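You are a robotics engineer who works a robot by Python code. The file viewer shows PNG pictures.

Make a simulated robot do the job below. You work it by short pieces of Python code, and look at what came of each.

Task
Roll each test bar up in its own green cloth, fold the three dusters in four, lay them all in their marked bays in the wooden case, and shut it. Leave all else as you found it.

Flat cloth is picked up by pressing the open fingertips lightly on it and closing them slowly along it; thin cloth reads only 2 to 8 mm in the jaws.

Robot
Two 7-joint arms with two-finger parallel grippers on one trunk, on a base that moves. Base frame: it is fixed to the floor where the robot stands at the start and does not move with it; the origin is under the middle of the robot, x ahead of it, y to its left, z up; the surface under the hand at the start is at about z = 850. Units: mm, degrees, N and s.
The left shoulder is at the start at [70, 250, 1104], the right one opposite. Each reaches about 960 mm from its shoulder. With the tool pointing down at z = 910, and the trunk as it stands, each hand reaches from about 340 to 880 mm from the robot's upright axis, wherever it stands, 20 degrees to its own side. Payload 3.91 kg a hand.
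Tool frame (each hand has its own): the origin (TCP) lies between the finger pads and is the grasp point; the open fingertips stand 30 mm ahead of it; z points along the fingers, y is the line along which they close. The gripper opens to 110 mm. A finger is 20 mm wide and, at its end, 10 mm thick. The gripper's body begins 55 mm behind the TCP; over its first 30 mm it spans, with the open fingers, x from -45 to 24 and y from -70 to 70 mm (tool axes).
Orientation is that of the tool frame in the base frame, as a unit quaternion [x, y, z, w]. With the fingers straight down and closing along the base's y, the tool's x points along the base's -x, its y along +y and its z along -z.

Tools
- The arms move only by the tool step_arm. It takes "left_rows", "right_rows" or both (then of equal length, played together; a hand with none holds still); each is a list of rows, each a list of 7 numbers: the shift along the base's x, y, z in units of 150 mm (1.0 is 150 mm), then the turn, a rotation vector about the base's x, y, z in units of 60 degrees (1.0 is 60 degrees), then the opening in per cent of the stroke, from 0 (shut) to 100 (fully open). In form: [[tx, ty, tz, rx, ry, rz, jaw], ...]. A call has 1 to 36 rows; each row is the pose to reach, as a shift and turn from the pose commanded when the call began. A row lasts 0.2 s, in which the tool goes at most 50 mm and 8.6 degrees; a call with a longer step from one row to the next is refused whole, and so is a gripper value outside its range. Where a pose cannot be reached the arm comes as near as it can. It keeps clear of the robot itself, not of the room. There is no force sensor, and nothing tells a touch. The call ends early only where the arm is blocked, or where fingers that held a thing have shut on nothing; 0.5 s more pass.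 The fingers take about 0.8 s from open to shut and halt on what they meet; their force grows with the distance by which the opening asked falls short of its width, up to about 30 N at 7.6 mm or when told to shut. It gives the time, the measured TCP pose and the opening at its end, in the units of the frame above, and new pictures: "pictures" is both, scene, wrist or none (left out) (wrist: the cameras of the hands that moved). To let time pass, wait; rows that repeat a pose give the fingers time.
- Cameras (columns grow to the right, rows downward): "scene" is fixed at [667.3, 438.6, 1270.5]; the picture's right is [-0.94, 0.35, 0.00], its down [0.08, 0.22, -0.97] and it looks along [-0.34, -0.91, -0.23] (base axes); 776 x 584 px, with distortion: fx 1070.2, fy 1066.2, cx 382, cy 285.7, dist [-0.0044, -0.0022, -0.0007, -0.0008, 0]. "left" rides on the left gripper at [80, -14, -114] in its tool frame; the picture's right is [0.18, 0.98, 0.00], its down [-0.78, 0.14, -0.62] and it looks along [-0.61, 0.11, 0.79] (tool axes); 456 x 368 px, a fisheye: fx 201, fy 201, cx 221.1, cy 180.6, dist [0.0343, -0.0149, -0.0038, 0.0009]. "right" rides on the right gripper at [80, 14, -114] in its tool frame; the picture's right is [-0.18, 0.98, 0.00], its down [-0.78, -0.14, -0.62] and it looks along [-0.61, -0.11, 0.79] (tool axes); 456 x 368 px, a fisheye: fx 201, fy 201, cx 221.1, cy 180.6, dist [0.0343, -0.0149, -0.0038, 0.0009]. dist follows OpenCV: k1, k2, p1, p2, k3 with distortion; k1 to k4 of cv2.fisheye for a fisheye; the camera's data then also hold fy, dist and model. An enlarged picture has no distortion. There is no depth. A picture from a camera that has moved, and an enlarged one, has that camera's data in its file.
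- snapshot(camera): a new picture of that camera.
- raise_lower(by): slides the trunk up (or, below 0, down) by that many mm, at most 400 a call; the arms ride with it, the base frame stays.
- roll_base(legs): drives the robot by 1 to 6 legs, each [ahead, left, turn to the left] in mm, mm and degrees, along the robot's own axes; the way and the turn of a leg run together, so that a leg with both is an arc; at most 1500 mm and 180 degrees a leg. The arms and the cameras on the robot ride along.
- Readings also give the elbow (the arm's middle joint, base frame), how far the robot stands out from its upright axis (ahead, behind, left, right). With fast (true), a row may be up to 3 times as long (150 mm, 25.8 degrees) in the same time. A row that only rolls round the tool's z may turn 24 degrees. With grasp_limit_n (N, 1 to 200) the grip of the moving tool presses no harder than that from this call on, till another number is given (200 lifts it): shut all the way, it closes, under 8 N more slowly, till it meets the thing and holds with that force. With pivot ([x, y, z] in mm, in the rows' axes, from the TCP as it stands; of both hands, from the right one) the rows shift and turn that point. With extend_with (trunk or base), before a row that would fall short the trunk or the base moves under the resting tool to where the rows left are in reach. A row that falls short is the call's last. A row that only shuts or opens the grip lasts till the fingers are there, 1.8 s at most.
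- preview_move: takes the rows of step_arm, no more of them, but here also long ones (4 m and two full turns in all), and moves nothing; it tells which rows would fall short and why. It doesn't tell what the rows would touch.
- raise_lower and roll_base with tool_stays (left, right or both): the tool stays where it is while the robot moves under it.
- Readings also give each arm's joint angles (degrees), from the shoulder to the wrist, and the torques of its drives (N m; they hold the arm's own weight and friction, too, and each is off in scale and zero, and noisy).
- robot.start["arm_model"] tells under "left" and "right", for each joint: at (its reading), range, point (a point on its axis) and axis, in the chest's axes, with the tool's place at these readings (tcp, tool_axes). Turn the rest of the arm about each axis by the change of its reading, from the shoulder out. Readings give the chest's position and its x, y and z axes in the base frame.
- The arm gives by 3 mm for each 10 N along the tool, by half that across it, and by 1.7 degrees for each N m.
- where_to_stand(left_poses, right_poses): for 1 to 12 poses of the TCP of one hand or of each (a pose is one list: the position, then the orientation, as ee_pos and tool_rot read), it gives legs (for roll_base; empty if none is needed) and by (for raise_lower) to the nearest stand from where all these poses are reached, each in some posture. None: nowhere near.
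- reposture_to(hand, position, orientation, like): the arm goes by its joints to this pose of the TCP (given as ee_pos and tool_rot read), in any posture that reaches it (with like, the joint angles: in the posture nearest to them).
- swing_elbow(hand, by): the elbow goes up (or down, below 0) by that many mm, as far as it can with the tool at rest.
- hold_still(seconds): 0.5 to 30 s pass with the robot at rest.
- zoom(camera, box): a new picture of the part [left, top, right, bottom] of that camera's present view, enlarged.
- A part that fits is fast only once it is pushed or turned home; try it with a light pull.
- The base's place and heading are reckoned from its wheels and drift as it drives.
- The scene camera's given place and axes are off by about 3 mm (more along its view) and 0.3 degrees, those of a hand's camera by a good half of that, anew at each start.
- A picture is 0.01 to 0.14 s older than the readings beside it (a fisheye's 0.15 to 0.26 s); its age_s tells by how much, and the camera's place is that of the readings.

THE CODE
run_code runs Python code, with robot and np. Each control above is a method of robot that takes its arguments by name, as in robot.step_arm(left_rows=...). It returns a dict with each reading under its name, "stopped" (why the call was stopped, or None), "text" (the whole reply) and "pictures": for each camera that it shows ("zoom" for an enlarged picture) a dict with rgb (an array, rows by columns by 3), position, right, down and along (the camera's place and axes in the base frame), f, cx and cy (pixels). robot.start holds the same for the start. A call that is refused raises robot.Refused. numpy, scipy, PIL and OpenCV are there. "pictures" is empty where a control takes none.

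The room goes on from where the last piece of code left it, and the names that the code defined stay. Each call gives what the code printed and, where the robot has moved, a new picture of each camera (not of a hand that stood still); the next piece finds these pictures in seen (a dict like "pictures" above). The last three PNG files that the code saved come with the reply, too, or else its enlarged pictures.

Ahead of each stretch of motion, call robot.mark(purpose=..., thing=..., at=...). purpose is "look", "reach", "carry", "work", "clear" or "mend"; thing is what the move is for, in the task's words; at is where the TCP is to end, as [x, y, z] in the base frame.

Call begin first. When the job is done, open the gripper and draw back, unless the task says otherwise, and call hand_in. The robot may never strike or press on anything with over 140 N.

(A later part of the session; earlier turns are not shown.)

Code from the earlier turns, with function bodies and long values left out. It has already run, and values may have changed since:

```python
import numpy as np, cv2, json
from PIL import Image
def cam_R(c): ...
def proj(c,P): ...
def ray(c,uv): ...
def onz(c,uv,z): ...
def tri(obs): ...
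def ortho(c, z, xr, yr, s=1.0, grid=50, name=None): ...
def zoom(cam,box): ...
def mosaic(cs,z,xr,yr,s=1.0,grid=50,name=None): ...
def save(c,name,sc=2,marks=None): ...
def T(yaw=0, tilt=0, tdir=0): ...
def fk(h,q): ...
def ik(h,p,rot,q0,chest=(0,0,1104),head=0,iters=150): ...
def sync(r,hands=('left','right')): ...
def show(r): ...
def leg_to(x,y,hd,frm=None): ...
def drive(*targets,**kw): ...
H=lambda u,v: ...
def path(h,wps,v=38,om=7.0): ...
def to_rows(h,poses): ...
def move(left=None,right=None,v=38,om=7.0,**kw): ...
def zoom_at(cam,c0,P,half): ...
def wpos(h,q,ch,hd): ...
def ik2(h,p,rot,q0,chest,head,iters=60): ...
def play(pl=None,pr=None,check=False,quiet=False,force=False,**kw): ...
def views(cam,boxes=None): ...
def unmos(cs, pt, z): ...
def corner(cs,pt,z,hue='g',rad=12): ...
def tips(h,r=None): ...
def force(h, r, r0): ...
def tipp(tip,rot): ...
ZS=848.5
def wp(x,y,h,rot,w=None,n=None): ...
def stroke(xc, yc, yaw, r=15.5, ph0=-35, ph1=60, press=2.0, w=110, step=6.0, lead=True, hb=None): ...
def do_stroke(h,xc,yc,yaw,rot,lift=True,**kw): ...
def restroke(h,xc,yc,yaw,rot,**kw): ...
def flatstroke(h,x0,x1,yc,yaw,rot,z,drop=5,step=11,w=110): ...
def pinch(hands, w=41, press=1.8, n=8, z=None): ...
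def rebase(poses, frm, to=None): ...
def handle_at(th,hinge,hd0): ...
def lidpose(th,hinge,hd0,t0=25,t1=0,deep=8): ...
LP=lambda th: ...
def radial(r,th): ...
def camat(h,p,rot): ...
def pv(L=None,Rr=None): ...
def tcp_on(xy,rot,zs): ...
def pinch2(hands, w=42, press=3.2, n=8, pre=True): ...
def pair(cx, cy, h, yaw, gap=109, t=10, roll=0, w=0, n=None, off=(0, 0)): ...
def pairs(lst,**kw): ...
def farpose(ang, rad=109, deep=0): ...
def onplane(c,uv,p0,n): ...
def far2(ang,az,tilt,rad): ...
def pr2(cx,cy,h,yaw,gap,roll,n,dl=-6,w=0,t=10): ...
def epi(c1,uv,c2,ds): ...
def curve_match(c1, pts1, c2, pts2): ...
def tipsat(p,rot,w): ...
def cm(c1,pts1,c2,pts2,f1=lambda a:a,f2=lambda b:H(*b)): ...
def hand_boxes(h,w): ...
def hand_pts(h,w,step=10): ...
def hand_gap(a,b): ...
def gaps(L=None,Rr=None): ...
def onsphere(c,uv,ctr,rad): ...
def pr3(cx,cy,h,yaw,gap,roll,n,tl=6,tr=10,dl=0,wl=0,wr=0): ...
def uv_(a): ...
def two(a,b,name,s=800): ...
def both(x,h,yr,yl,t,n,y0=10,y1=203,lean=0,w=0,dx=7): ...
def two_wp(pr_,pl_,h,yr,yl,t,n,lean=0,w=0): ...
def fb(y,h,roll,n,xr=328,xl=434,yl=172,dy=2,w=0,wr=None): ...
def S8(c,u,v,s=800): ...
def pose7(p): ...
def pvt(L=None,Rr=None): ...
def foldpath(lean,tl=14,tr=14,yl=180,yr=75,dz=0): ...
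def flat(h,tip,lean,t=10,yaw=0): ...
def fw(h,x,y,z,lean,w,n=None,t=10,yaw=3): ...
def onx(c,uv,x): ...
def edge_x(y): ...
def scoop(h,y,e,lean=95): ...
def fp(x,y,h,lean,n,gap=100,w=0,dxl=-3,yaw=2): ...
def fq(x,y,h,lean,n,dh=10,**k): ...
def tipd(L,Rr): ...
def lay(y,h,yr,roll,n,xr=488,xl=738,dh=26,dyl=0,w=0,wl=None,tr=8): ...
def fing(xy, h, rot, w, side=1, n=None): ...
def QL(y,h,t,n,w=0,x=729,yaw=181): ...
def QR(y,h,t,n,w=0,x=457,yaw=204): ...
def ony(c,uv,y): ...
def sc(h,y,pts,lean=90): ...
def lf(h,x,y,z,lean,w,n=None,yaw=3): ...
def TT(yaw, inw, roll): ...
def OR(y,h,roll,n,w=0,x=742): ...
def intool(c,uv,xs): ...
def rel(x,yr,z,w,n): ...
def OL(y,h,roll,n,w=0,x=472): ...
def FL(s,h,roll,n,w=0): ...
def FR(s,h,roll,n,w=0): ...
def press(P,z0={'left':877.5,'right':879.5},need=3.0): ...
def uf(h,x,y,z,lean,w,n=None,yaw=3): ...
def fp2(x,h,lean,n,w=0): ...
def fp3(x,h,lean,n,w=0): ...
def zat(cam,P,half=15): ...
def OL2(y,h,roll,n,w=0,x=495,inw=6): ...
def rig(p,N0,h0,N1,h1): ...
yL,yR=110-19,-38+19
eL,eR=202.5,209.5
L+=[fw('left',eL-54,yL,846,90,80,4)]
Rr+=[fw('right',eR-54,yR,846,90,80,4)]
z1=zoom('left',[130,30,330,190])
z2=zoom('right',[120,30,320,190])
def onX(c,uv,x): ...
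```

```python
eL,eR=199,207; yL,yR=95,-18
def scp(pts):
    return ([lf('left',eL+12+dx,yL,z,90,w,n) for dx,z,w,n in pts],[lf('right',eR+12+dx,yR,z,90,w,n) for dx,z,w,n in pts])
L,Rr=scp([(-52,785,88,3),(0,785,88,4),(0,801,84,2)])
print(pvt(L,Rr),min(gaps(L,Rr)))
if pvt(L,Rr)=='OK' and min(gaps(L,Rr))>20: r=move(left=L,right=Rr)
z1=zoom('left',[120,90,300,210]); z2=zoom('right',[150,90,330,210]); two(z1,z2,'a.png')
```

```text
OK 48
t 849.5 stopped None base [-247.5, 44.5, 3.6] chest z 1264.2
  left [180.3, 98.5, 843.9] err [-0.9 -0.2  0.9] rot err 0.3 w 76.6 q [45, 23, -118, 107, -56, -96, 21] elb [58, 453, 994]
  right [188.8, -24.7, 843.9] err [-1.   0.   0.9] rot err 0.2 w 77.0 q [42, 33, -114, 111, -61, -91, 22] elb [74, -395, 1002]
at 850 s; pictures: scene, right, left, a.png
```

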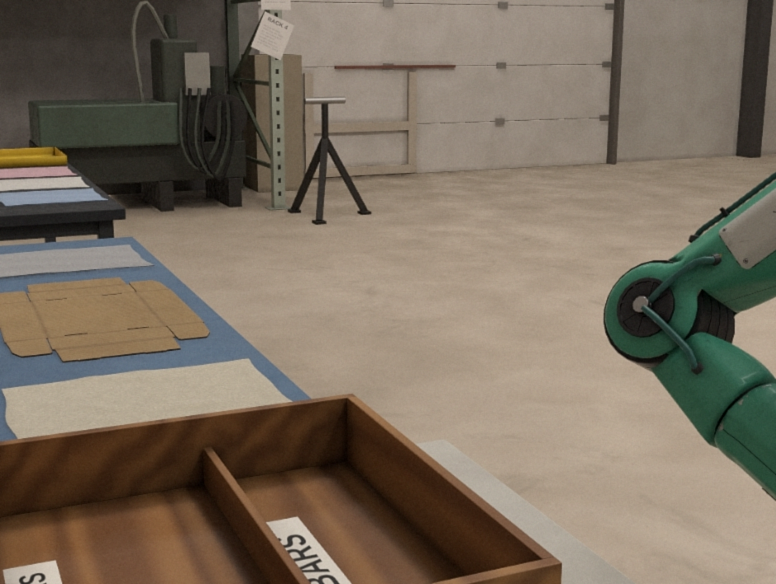

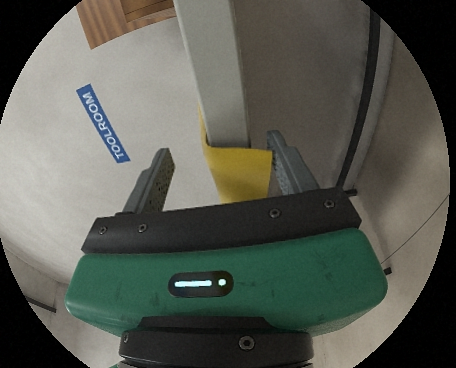

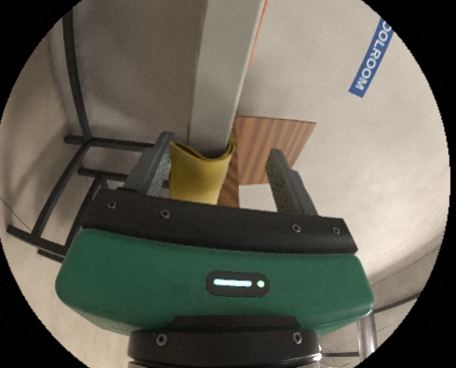

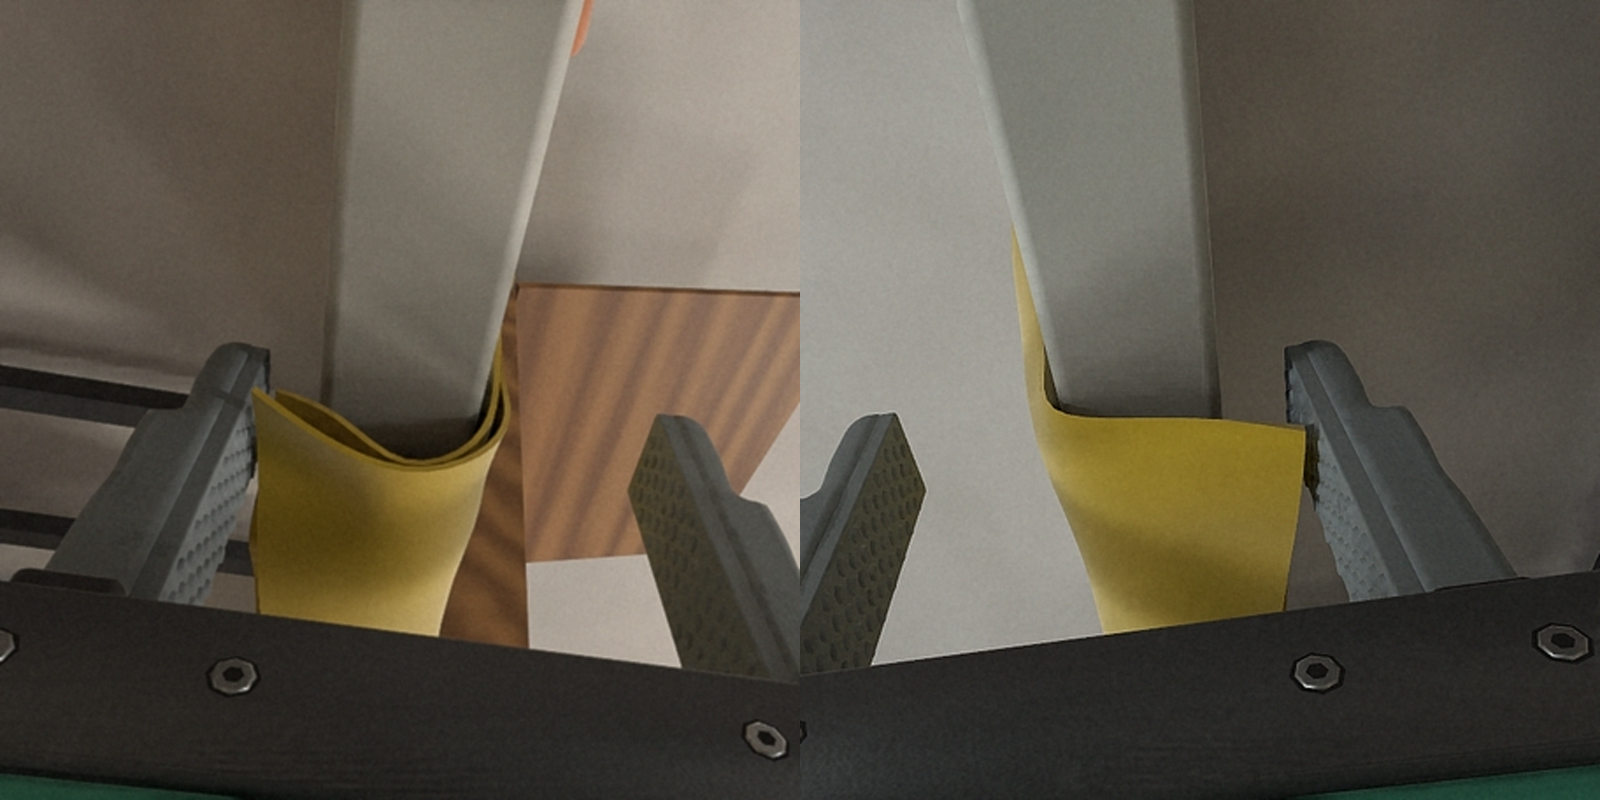

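```python
robot.mark(purpose='work',thing='yellow duster (scoop the end)',at=[130,95,867])
L,Rr=scp([(0,803.5,84,1),(-13,807.5,76,2),(-25,812.5,66,2),(-38,823,52,2)])
print(pvt(L,Rr),min(gaps(L,Rr)))
if pvt(L,Rr)=='OK' and min(gaps(L,Rr))>20: r=move(left=L,right=Rr)
z1=zoom('left',[120,90,300,210]); z2=zoom('right',[150,90,330,210]); two(z1,z2,'a.png')
```

```text
OK 50
t 851.5 stopped None base [-247.5, 44.5, 3.6] chest z 1264.4
  left [142.0, 98.2, 850.2] err [-1.2 -0.5  1.2] rot err 0.3 w 46.7 q [40, 25, -116, 111, -61, -98, 17] elb [32, 460, 976]
  right [150.2, -24.9, 850.6] err [-1.6 -0.2  1.6] rot err 0.1 w 46.9 q [39, 34, -115, 114, -65, -95, 19] elb [60, -396, 992]
at 852 s; pictures: scene, right, left, a.png
```

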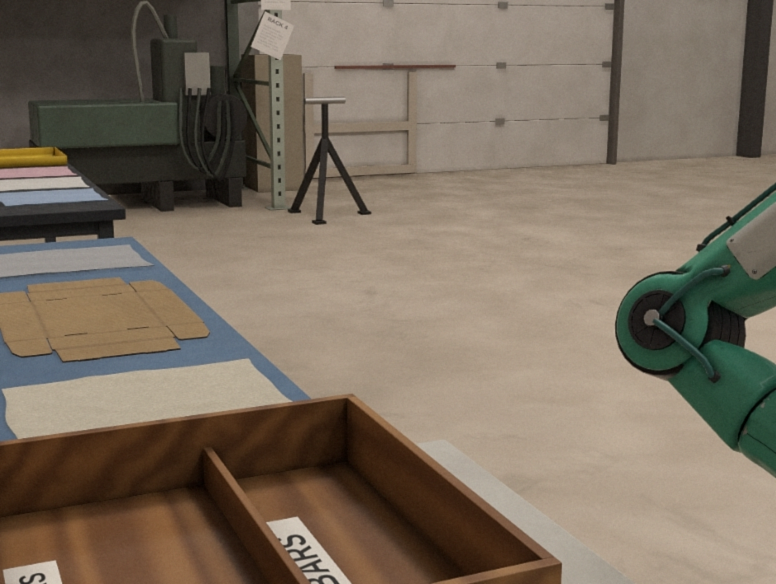

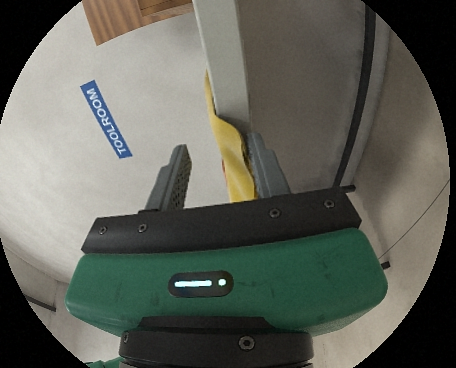

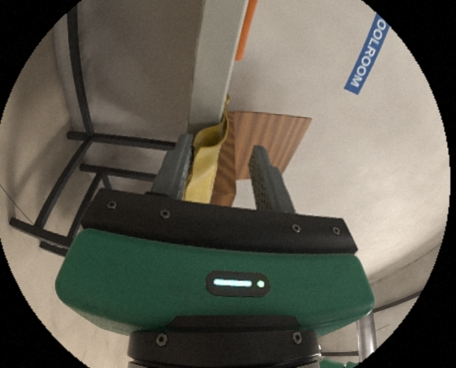

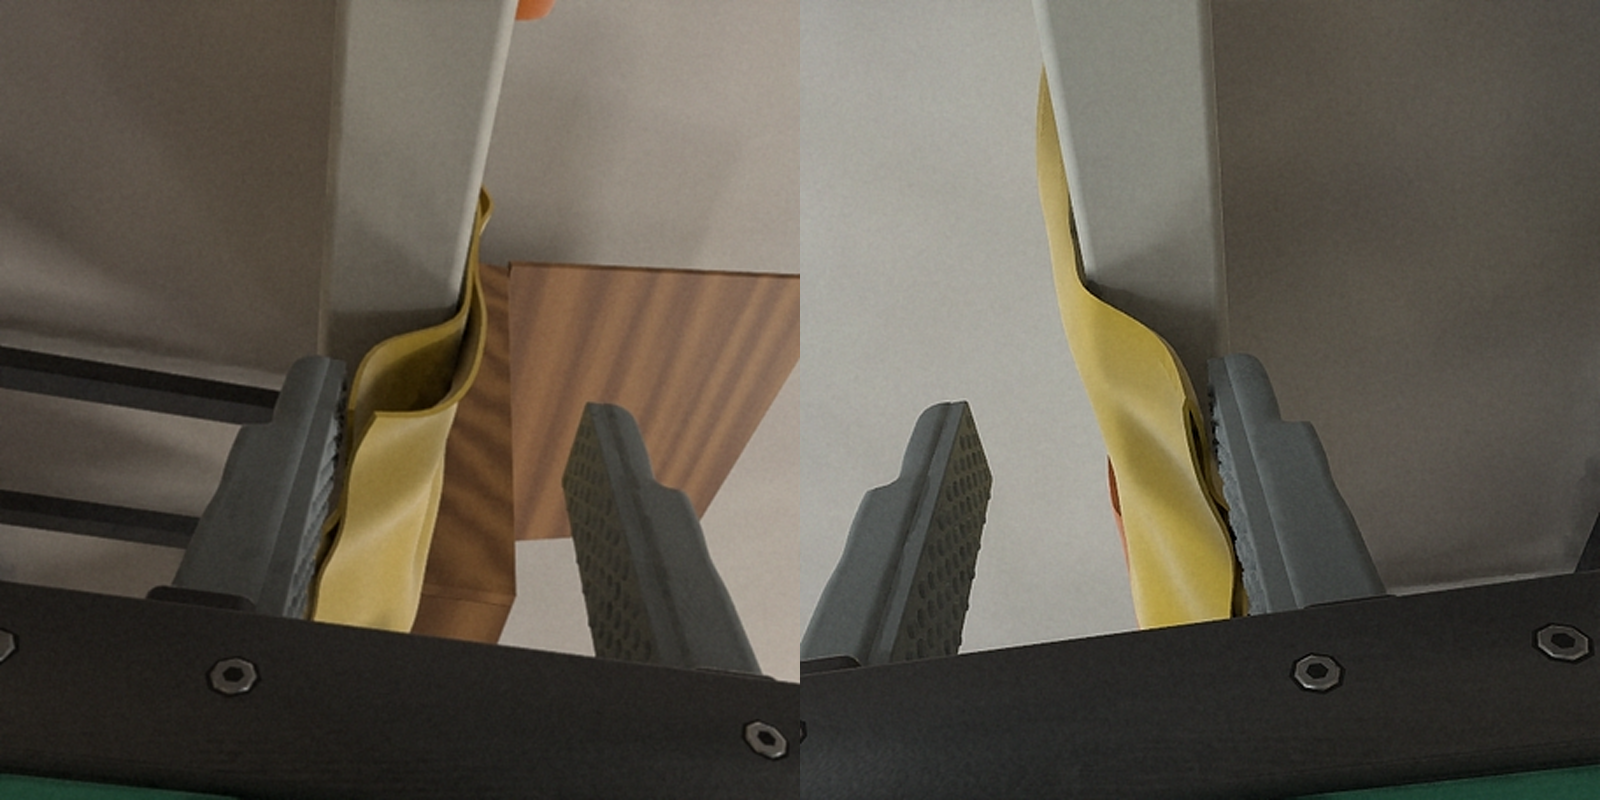

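```python
L,Rr=scp([(-47,838,40,2),(-51,851,32,2)])
if pvt(L,Rr)=='OK' and min(gaps(L,Rr))>20: r=move(left=L,right=Rr)
z1=zoom('left',[150,100,290,210]); z2=zoom('right',[160,100,300,210]); two(z1,z2,'a.png')
```

```text
t 852.8 stopped None base [-247.5, 44.5, 3.6] chest z 1264.6
  left [128.9, 98.1, 867.8] err [-1.3 -0.6  0.8] rot err 0.4 w 28.9 q [39, 26, -115, 114, -63, -98, 14] elb [22, 466, 972]
  right [137.7, -25.4, 868.4] err [-1.1 -0.7  1.4] rot err 0.4 w 28.9 q [39, 34, -116, 118, -65, -97, 17] elb [60, -398, 994]
at 853 s; pictures: scene, right, left, a.png
```

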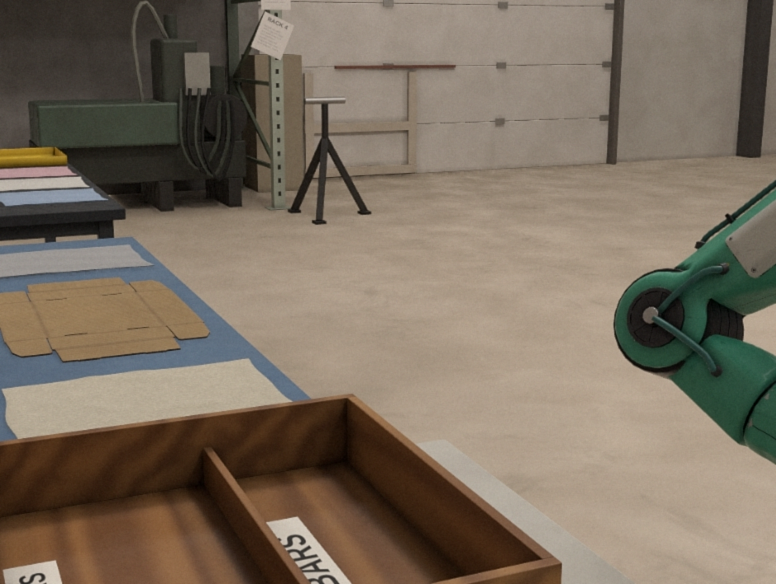

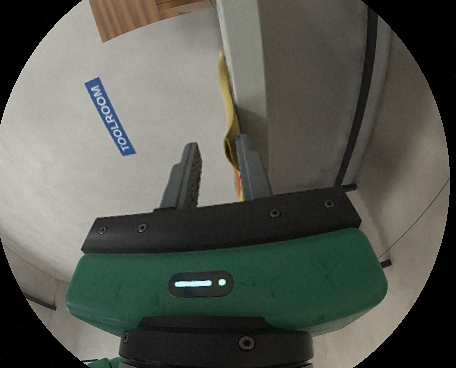

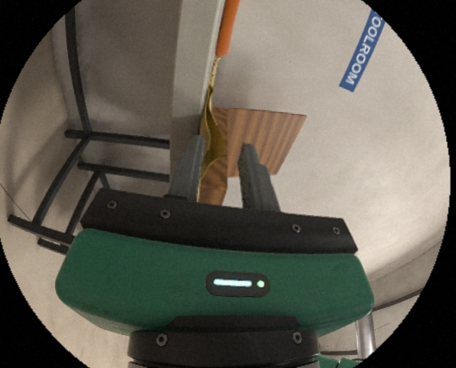

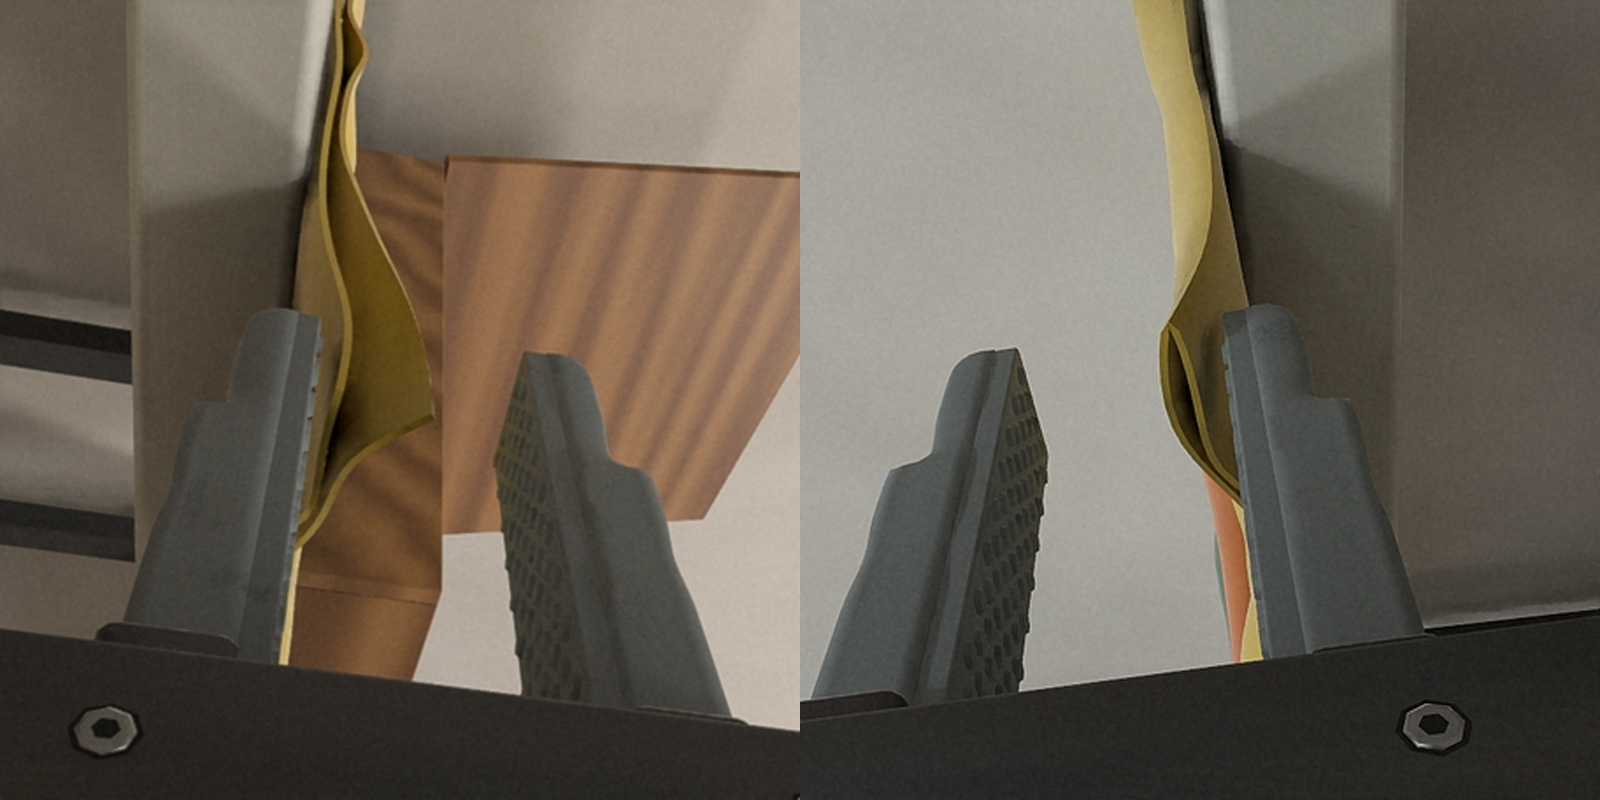

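```python
def onY(c,uv,y):
    D=ray(c,uv)[0]; p=np.array(c['position'],float); return p+D*(y-p[1])/D[1]
print('R corner',[onY(z2,S8(z2,368,322),y).round(0).tolist() for y in (-40,-36,-32)],'edge at pad',[onY(z2,S8(z2,*uv),y).round(0).tolist() for uv,y in (((372,420),-22),((400,465),-15),((438,503),-8))])
print('L corner',[onY(z1,S8(z1,433,418),y).round(0).tolist() for y in (108,112,116)],'bottom',onY(z1,S8(z1,335,410),112).round(0),'edge',[onY(z1,S8(z1,*uv),y).round(0).tolist() for uv,y in (((355,460),100),((305,540),85))])
print(tips('left').round(0)); print(tips('right').round(0))
```

```text
R corner [[158.0, -40.0, 862.0], [163.0, -36.0, 862.0], [168.0, -32.0, 863.0]] edge at pad [[157.0, -22.0, 864.0], [154.0, -15.0, 861.0], [152.0, -8.0, 856.0]]
L corner [[135.0, 108.0, 870.0], [130.0, 112.0, 869.0], [124.0, 116.0, 869.0]] bottom [128. 112. 857.] edge [[134.0, 100.0, 861.0], [132.0, 85.0, 856.0]]
[[160. 105. 882.]
 [160. 105. 892.]
 [160. 104. 853.]
 [160. 104. 843.]
 [157.  85. 882.]
 [157.  85. 892.]
 [158.  85. 854.]
 [158.  85. 844.]]
[[169. -28. 854.]
 [169. -28. 844.]
 [169. -28. 883.]
 [169. -28. 893.]
 [165.  -9. 854.]
 [165.  -9. 844.]
 [165.  -9. 883.]
 [165.  -9. 893.]]
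at 853 s; pictures: none, as the robot has not moved
```

```python
L,Rr=scp([(-51,853,14,2),(-51,855,0,3)])
r=move(left=L,right=Rr,quiet=True); print(r['left_width'],r['right_width'])
if min(r['left_width'],r['right_width'])>1.5:
    robot.mark(purpose='work',thing='yellow duster (second fold)',at=[300,95,1010])
    L=[fw('left',174,95,ZS+22,78,0,2),fw('left',208,96,ZS+50,58,0,3),fw('left',250,98,ZS+86,32,0,4)]
    Rr=[fw('right',178,-18,ZS+22,78,0,2),fw('right',208,-16,ZS+52,58,0,3),fw('right',252,-14,ZS+92,32,0,4)]
    print(pvt(L,Rr),min(gaps(L,Rr)),tipd(L,Rr))
    if pvt(L,Rr)=='OK' and min(gaps(L,Rr))>20: r=move(left=L,right=Rr)
z1=robot.snapshot(camera='left')['pictures']['left']; z2=robot.snapshot(camera='right')['pictures']['right']; two(z1,z2,'a.png')
bl=[[200,20,400,200],[230,60,340,180]]; br=[[50,20,250,200],[110,60,220,180]]
m1=mosaic(views('left',bl),ZS+4,(200,500),(-70,170),2.8,50,'b.png'); m2=mosaic(views('right',br),ZS+4,(200,500),(-70,170),2.8,50,'c.png')
Image.fromarray(np.hstack([np.array(Image.open('b.png')),np.array(Image.open('c.png'))])).save('b.png')
```

```text
2.9 2.9
OK 49 [113, 113, 113, 112, 112, 112, 112, 112, 112]
t 856.9 stopped None base [-247.5, 44.5, 3.6] chest z 1264.5
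  left [233.2, 102.1, 960.2] err [-0.9 -0.3  0.6] rot err 0.2 w 2.9 q [56, 30, -81, 126, 29, -89, -5] elb [95, 494, 1068]
  right [235.2, -20.0, 966.3] err [-1.4  0.   0.7] rot err 0.2 w 2.9 q [63, 40, -87, 131, 33, -82, -1] elb [136, -430, 1121]
at 857 s; pictures: scene, right, left, a.png, c.png, b.png
```

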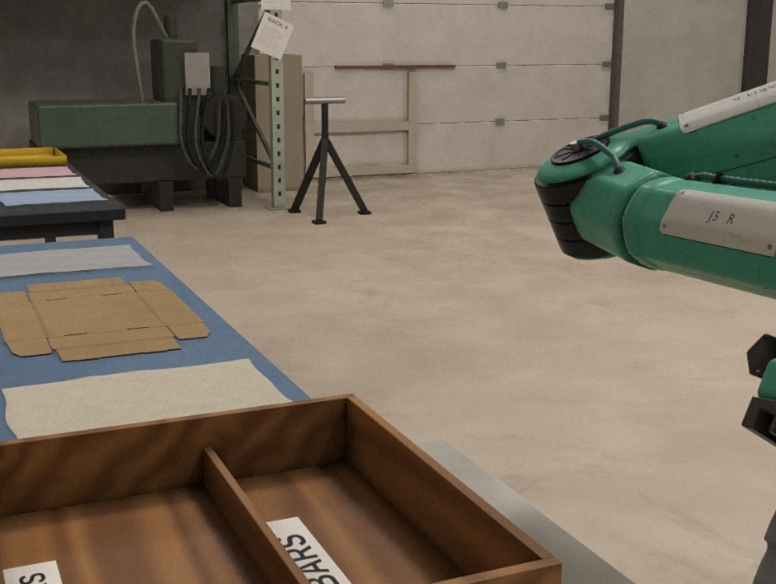

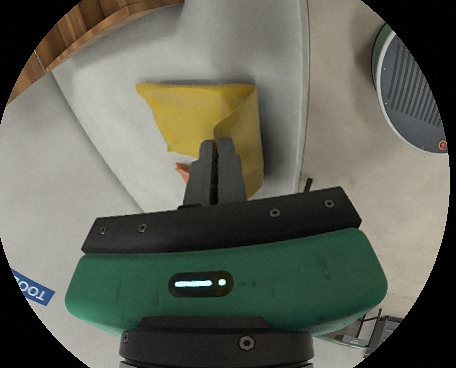

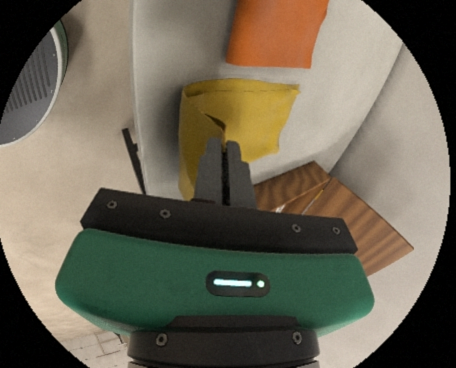

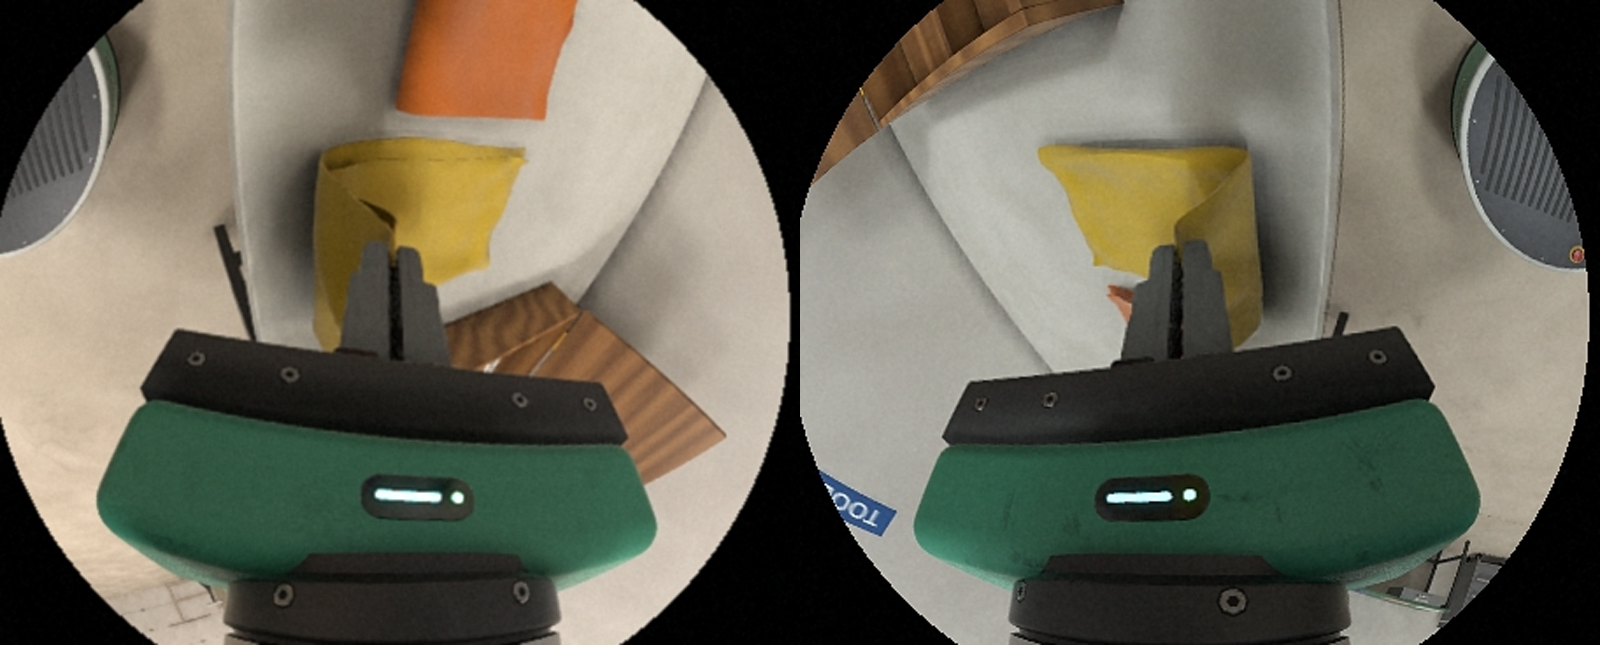

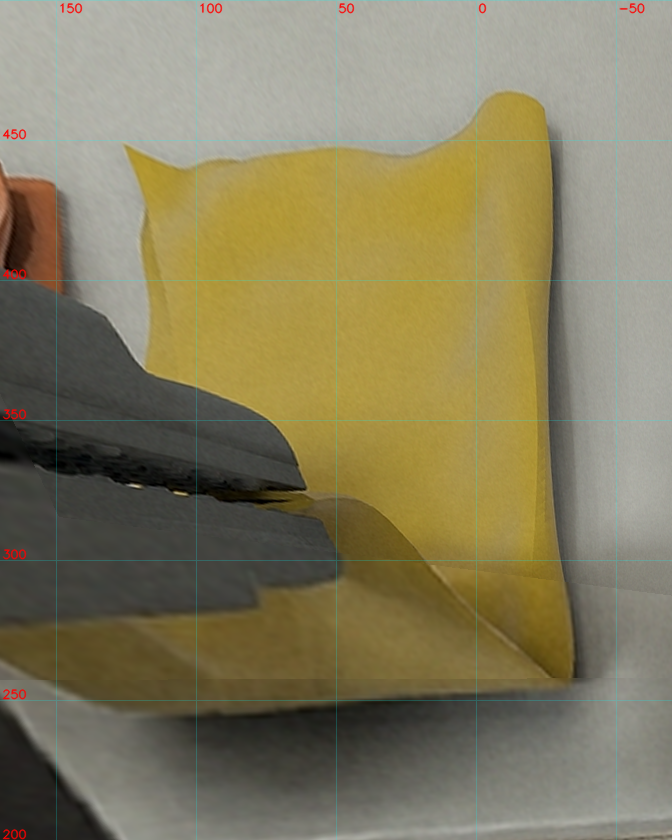

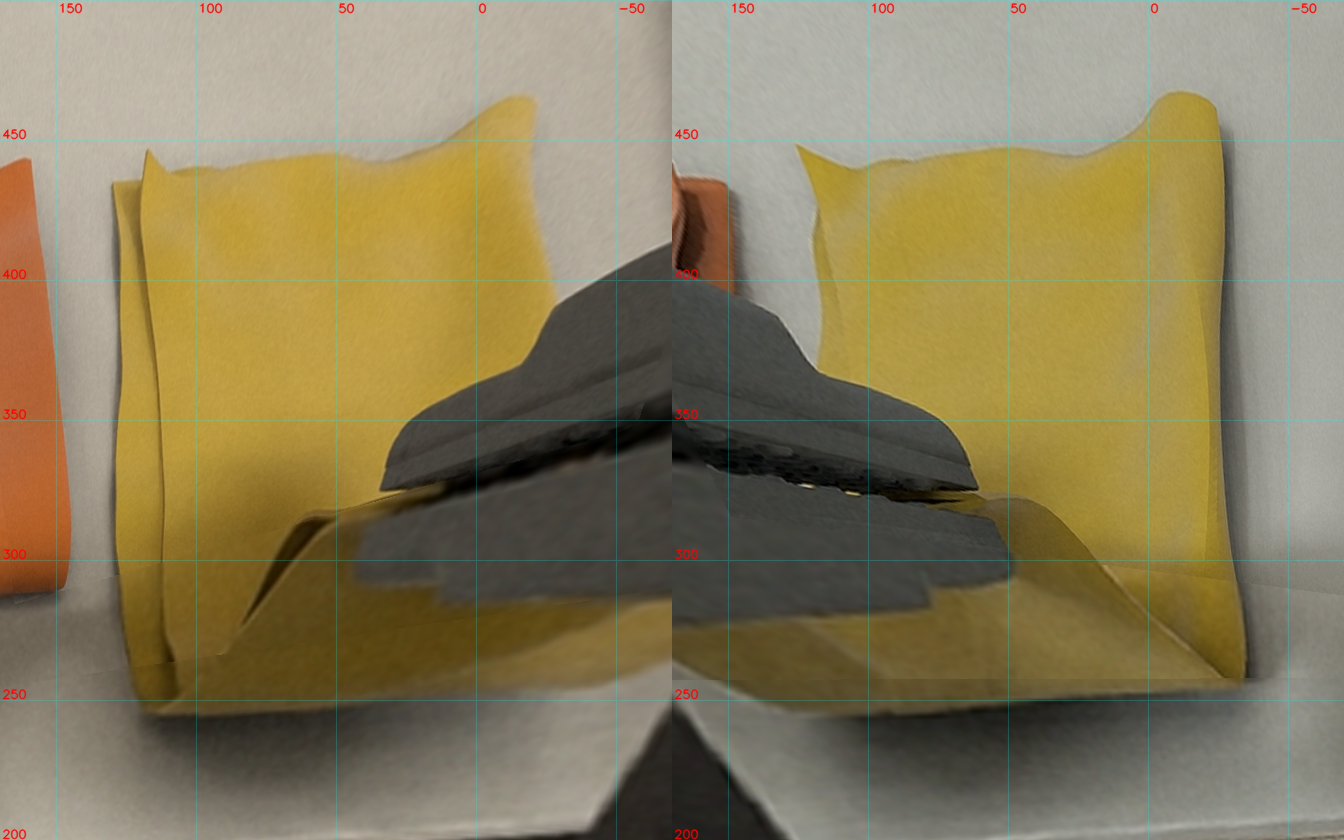

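```python
L=[fw('left',x,y,ZS+h,le,0,n,yaw=4) for x,y,h,le,n in [(293,100,110,0,5),(333,102,92,-12,3),(370,104,60,-22,3),(396,105,35,-28,2)]]
Rr=[fw('right',x,y,ZS+h,le,0,n,yaw=4) for x,y,h,le,n in [(309,-11,126,0,5),(356,-9,107,-12,3),(397,-7,69,-22,3),(424,-5,38,-28,2)]]
print(pvt(L,Rr),min(gaps(L,Rr)),tipd(L,Rr))
if pvt(L,Rr)=='OK' and min(gaps(L,Rr))>20: r=move(left=L,right=Rr)
z1=robot.snapshot(camera='left')['pictures']['left']; z2=robot.snapshot(camera='right')['pictures']['right']; two(z1,z2,'a.png')
bl=[[100,40,300,200],[180,70,290,180]]; br=[[150,40,350,200],[160,70,270,180]]
m1=mosaic(views('left',bl),ZS+4,(260,500),(-70,170),2.8,50,'b.png'); m2=mosaic(views('right',br),ZS+4,(260,500),(-70,170),2.8,50,'c.png')
Image.fromarray(np.hstack([np.array(Image.open('b.png')),np.array(Image.open('c.png'))])).save('b.png')
```

```text
OK 49 [112, 112, 113, 113, 113, 114, 114, 114, 115, 115, 115, 114, 114]
t 860.1 stopped None base [-247.5, 44.5, 3.6] chest z 1264.5
  left [408.6, 110.8, 909.6] err [-0.9 -0.4  0. ] rot err 0.2 w 2.9 q [66, 6, -68, 48, 86, -102, -47] elb [174, 343, 1109]
  right [437.3, -8.8, 913.0] err [-0.9  0.4  0.4] rot err 0.5 w 2.7 q [71, 11, -78, 46, 95, -100, -54] elb [217, -241, 1138]
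at 860 s; pictures: scene, right, left, a.png, c.png, b.png
```

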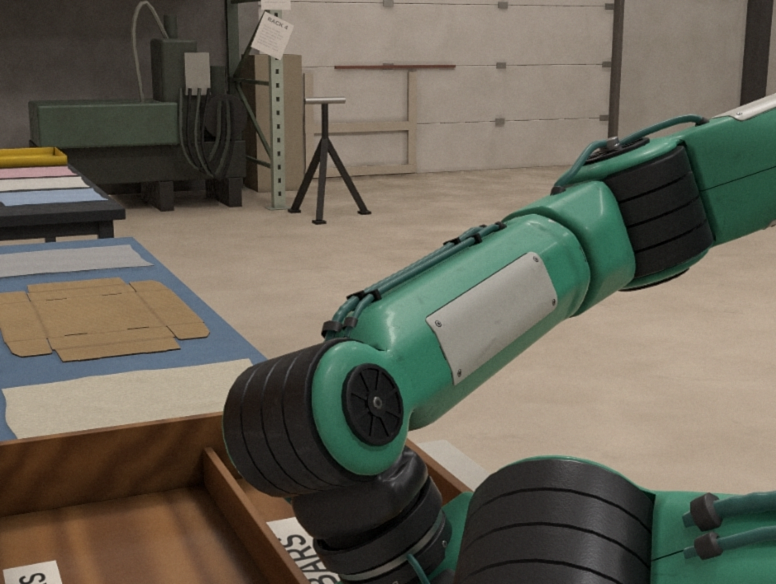

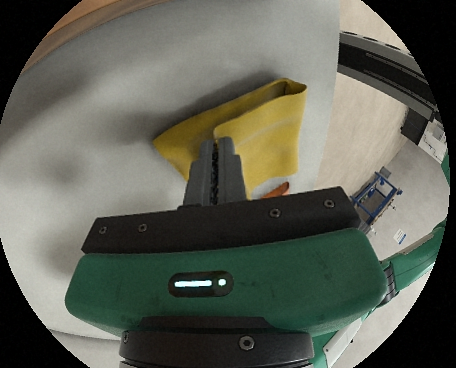

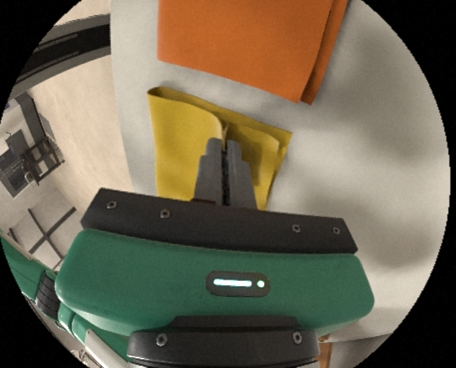

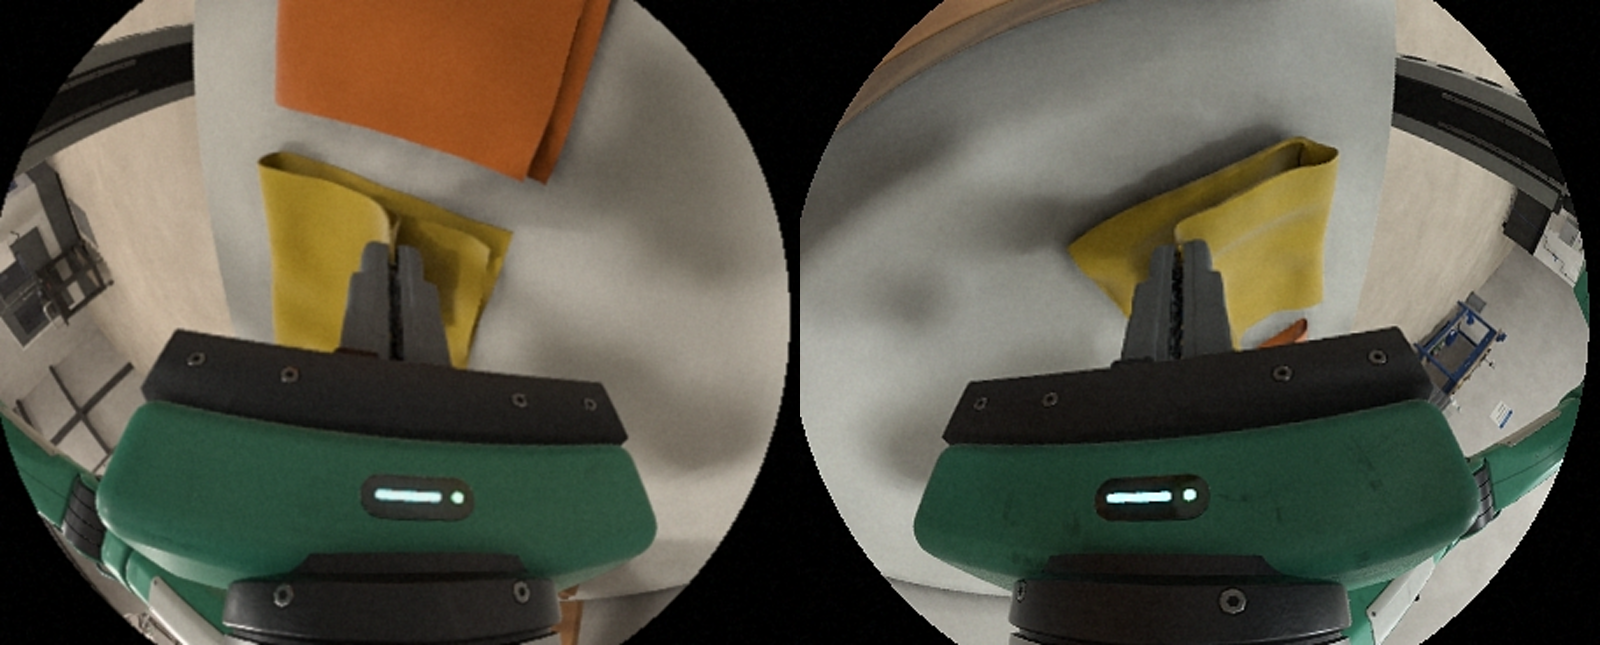

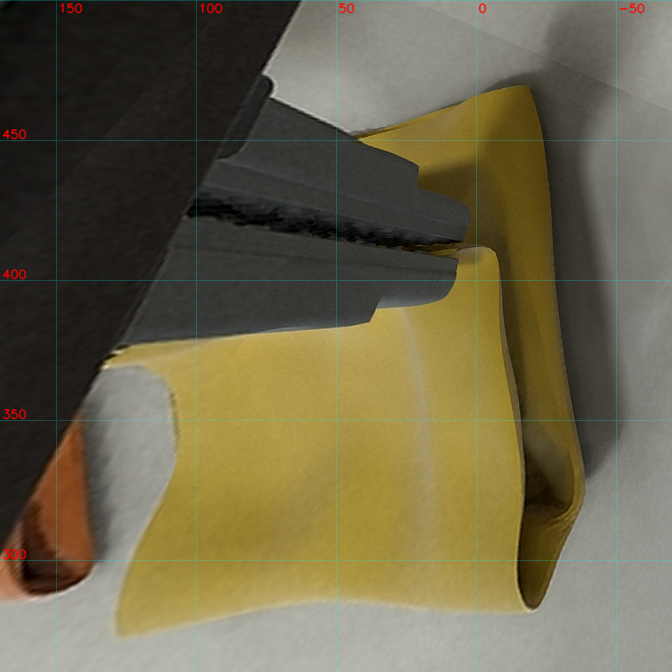

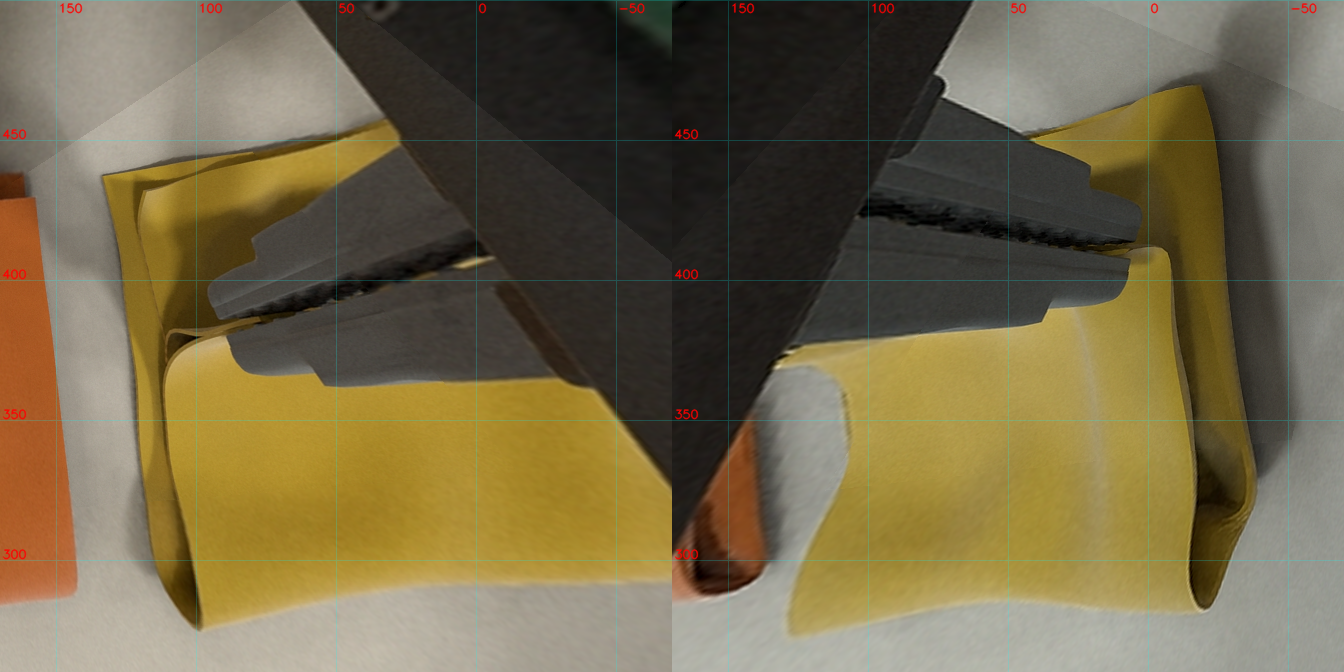

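```python
xl,xr,yl,yr=411,445,108,-2
def seq(h,x,y): return [fw(h,x+dx,y,ZS+hh,le,w,n,yaw=6) for dx,hh,le,w,n in [(0,21,-30,0,2),(0,21,-30,20,2),(12,28,-24,20,2),(24,50,-16,20,2),(20,120,0,30,4)]]
L=seq('left',xl,yl); Rr=seq('right',xr,yr)
print(pvt(L,Rr),min(gaps(L,Rr)),tipd(L,Rr))
if pvt(L,Rr)=='OK' and min(gaps(L,Rr))>20:
    r=move(left=L[:1],right=Rr[:1],quiet=True)
    robot.mark(purpose='clear',thing='yellow duster (folded in four)',at=L[-1][0].tolist())
    r=move(left=L[1:],right=Rr[1:])
z1=robot.snapshot(camera='left')['pictures']['left']; z2=robot.snapshot(camera='right')['pictures']['right']; two(z1,z2,'a.png')
bl=[[60,40,260,200],[120,70,230,180]]; br=[[200,40,400,200],[210,70,320,180]]
m1=mosaic(views('left',bl),ZS+6,(260,500),(-70,170),2.8,50,'b.png'); m2=mosaic(views('right',br),ZS+6,(260,500),(-70,170),2.8,50,'c.png')
Image.fromarray(np.hstack([np.array(Image.open('b.png')),np.array(Image.open('c.png'))])).save('b.png')
```

```text
OK 50 [114, 115, 115, 115, 115, 115, 115, 115, 115, 115, 115, 115]
t 865.5 stopped None base [-247.5, 44.5, 3.6] chest z 1264.3
  left [429.7, 112.9, 998.5] err [-0.8 -0.3  0.5] rot err 0.1 w 30.8 q [71, 17, -70, 75, 74, -90, -34] elb [171, 415, 1143]
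  right [464.8, -7.2, 999.2] err [-0.7 -0.   1.2] rot err 0.2 w 30.6 q [78, 23, -80, 72, 84, -84, -45] elb [215, -317, 1186]
at 865 s; pictures: scene, right, left, a.png, c.png, b.png
```

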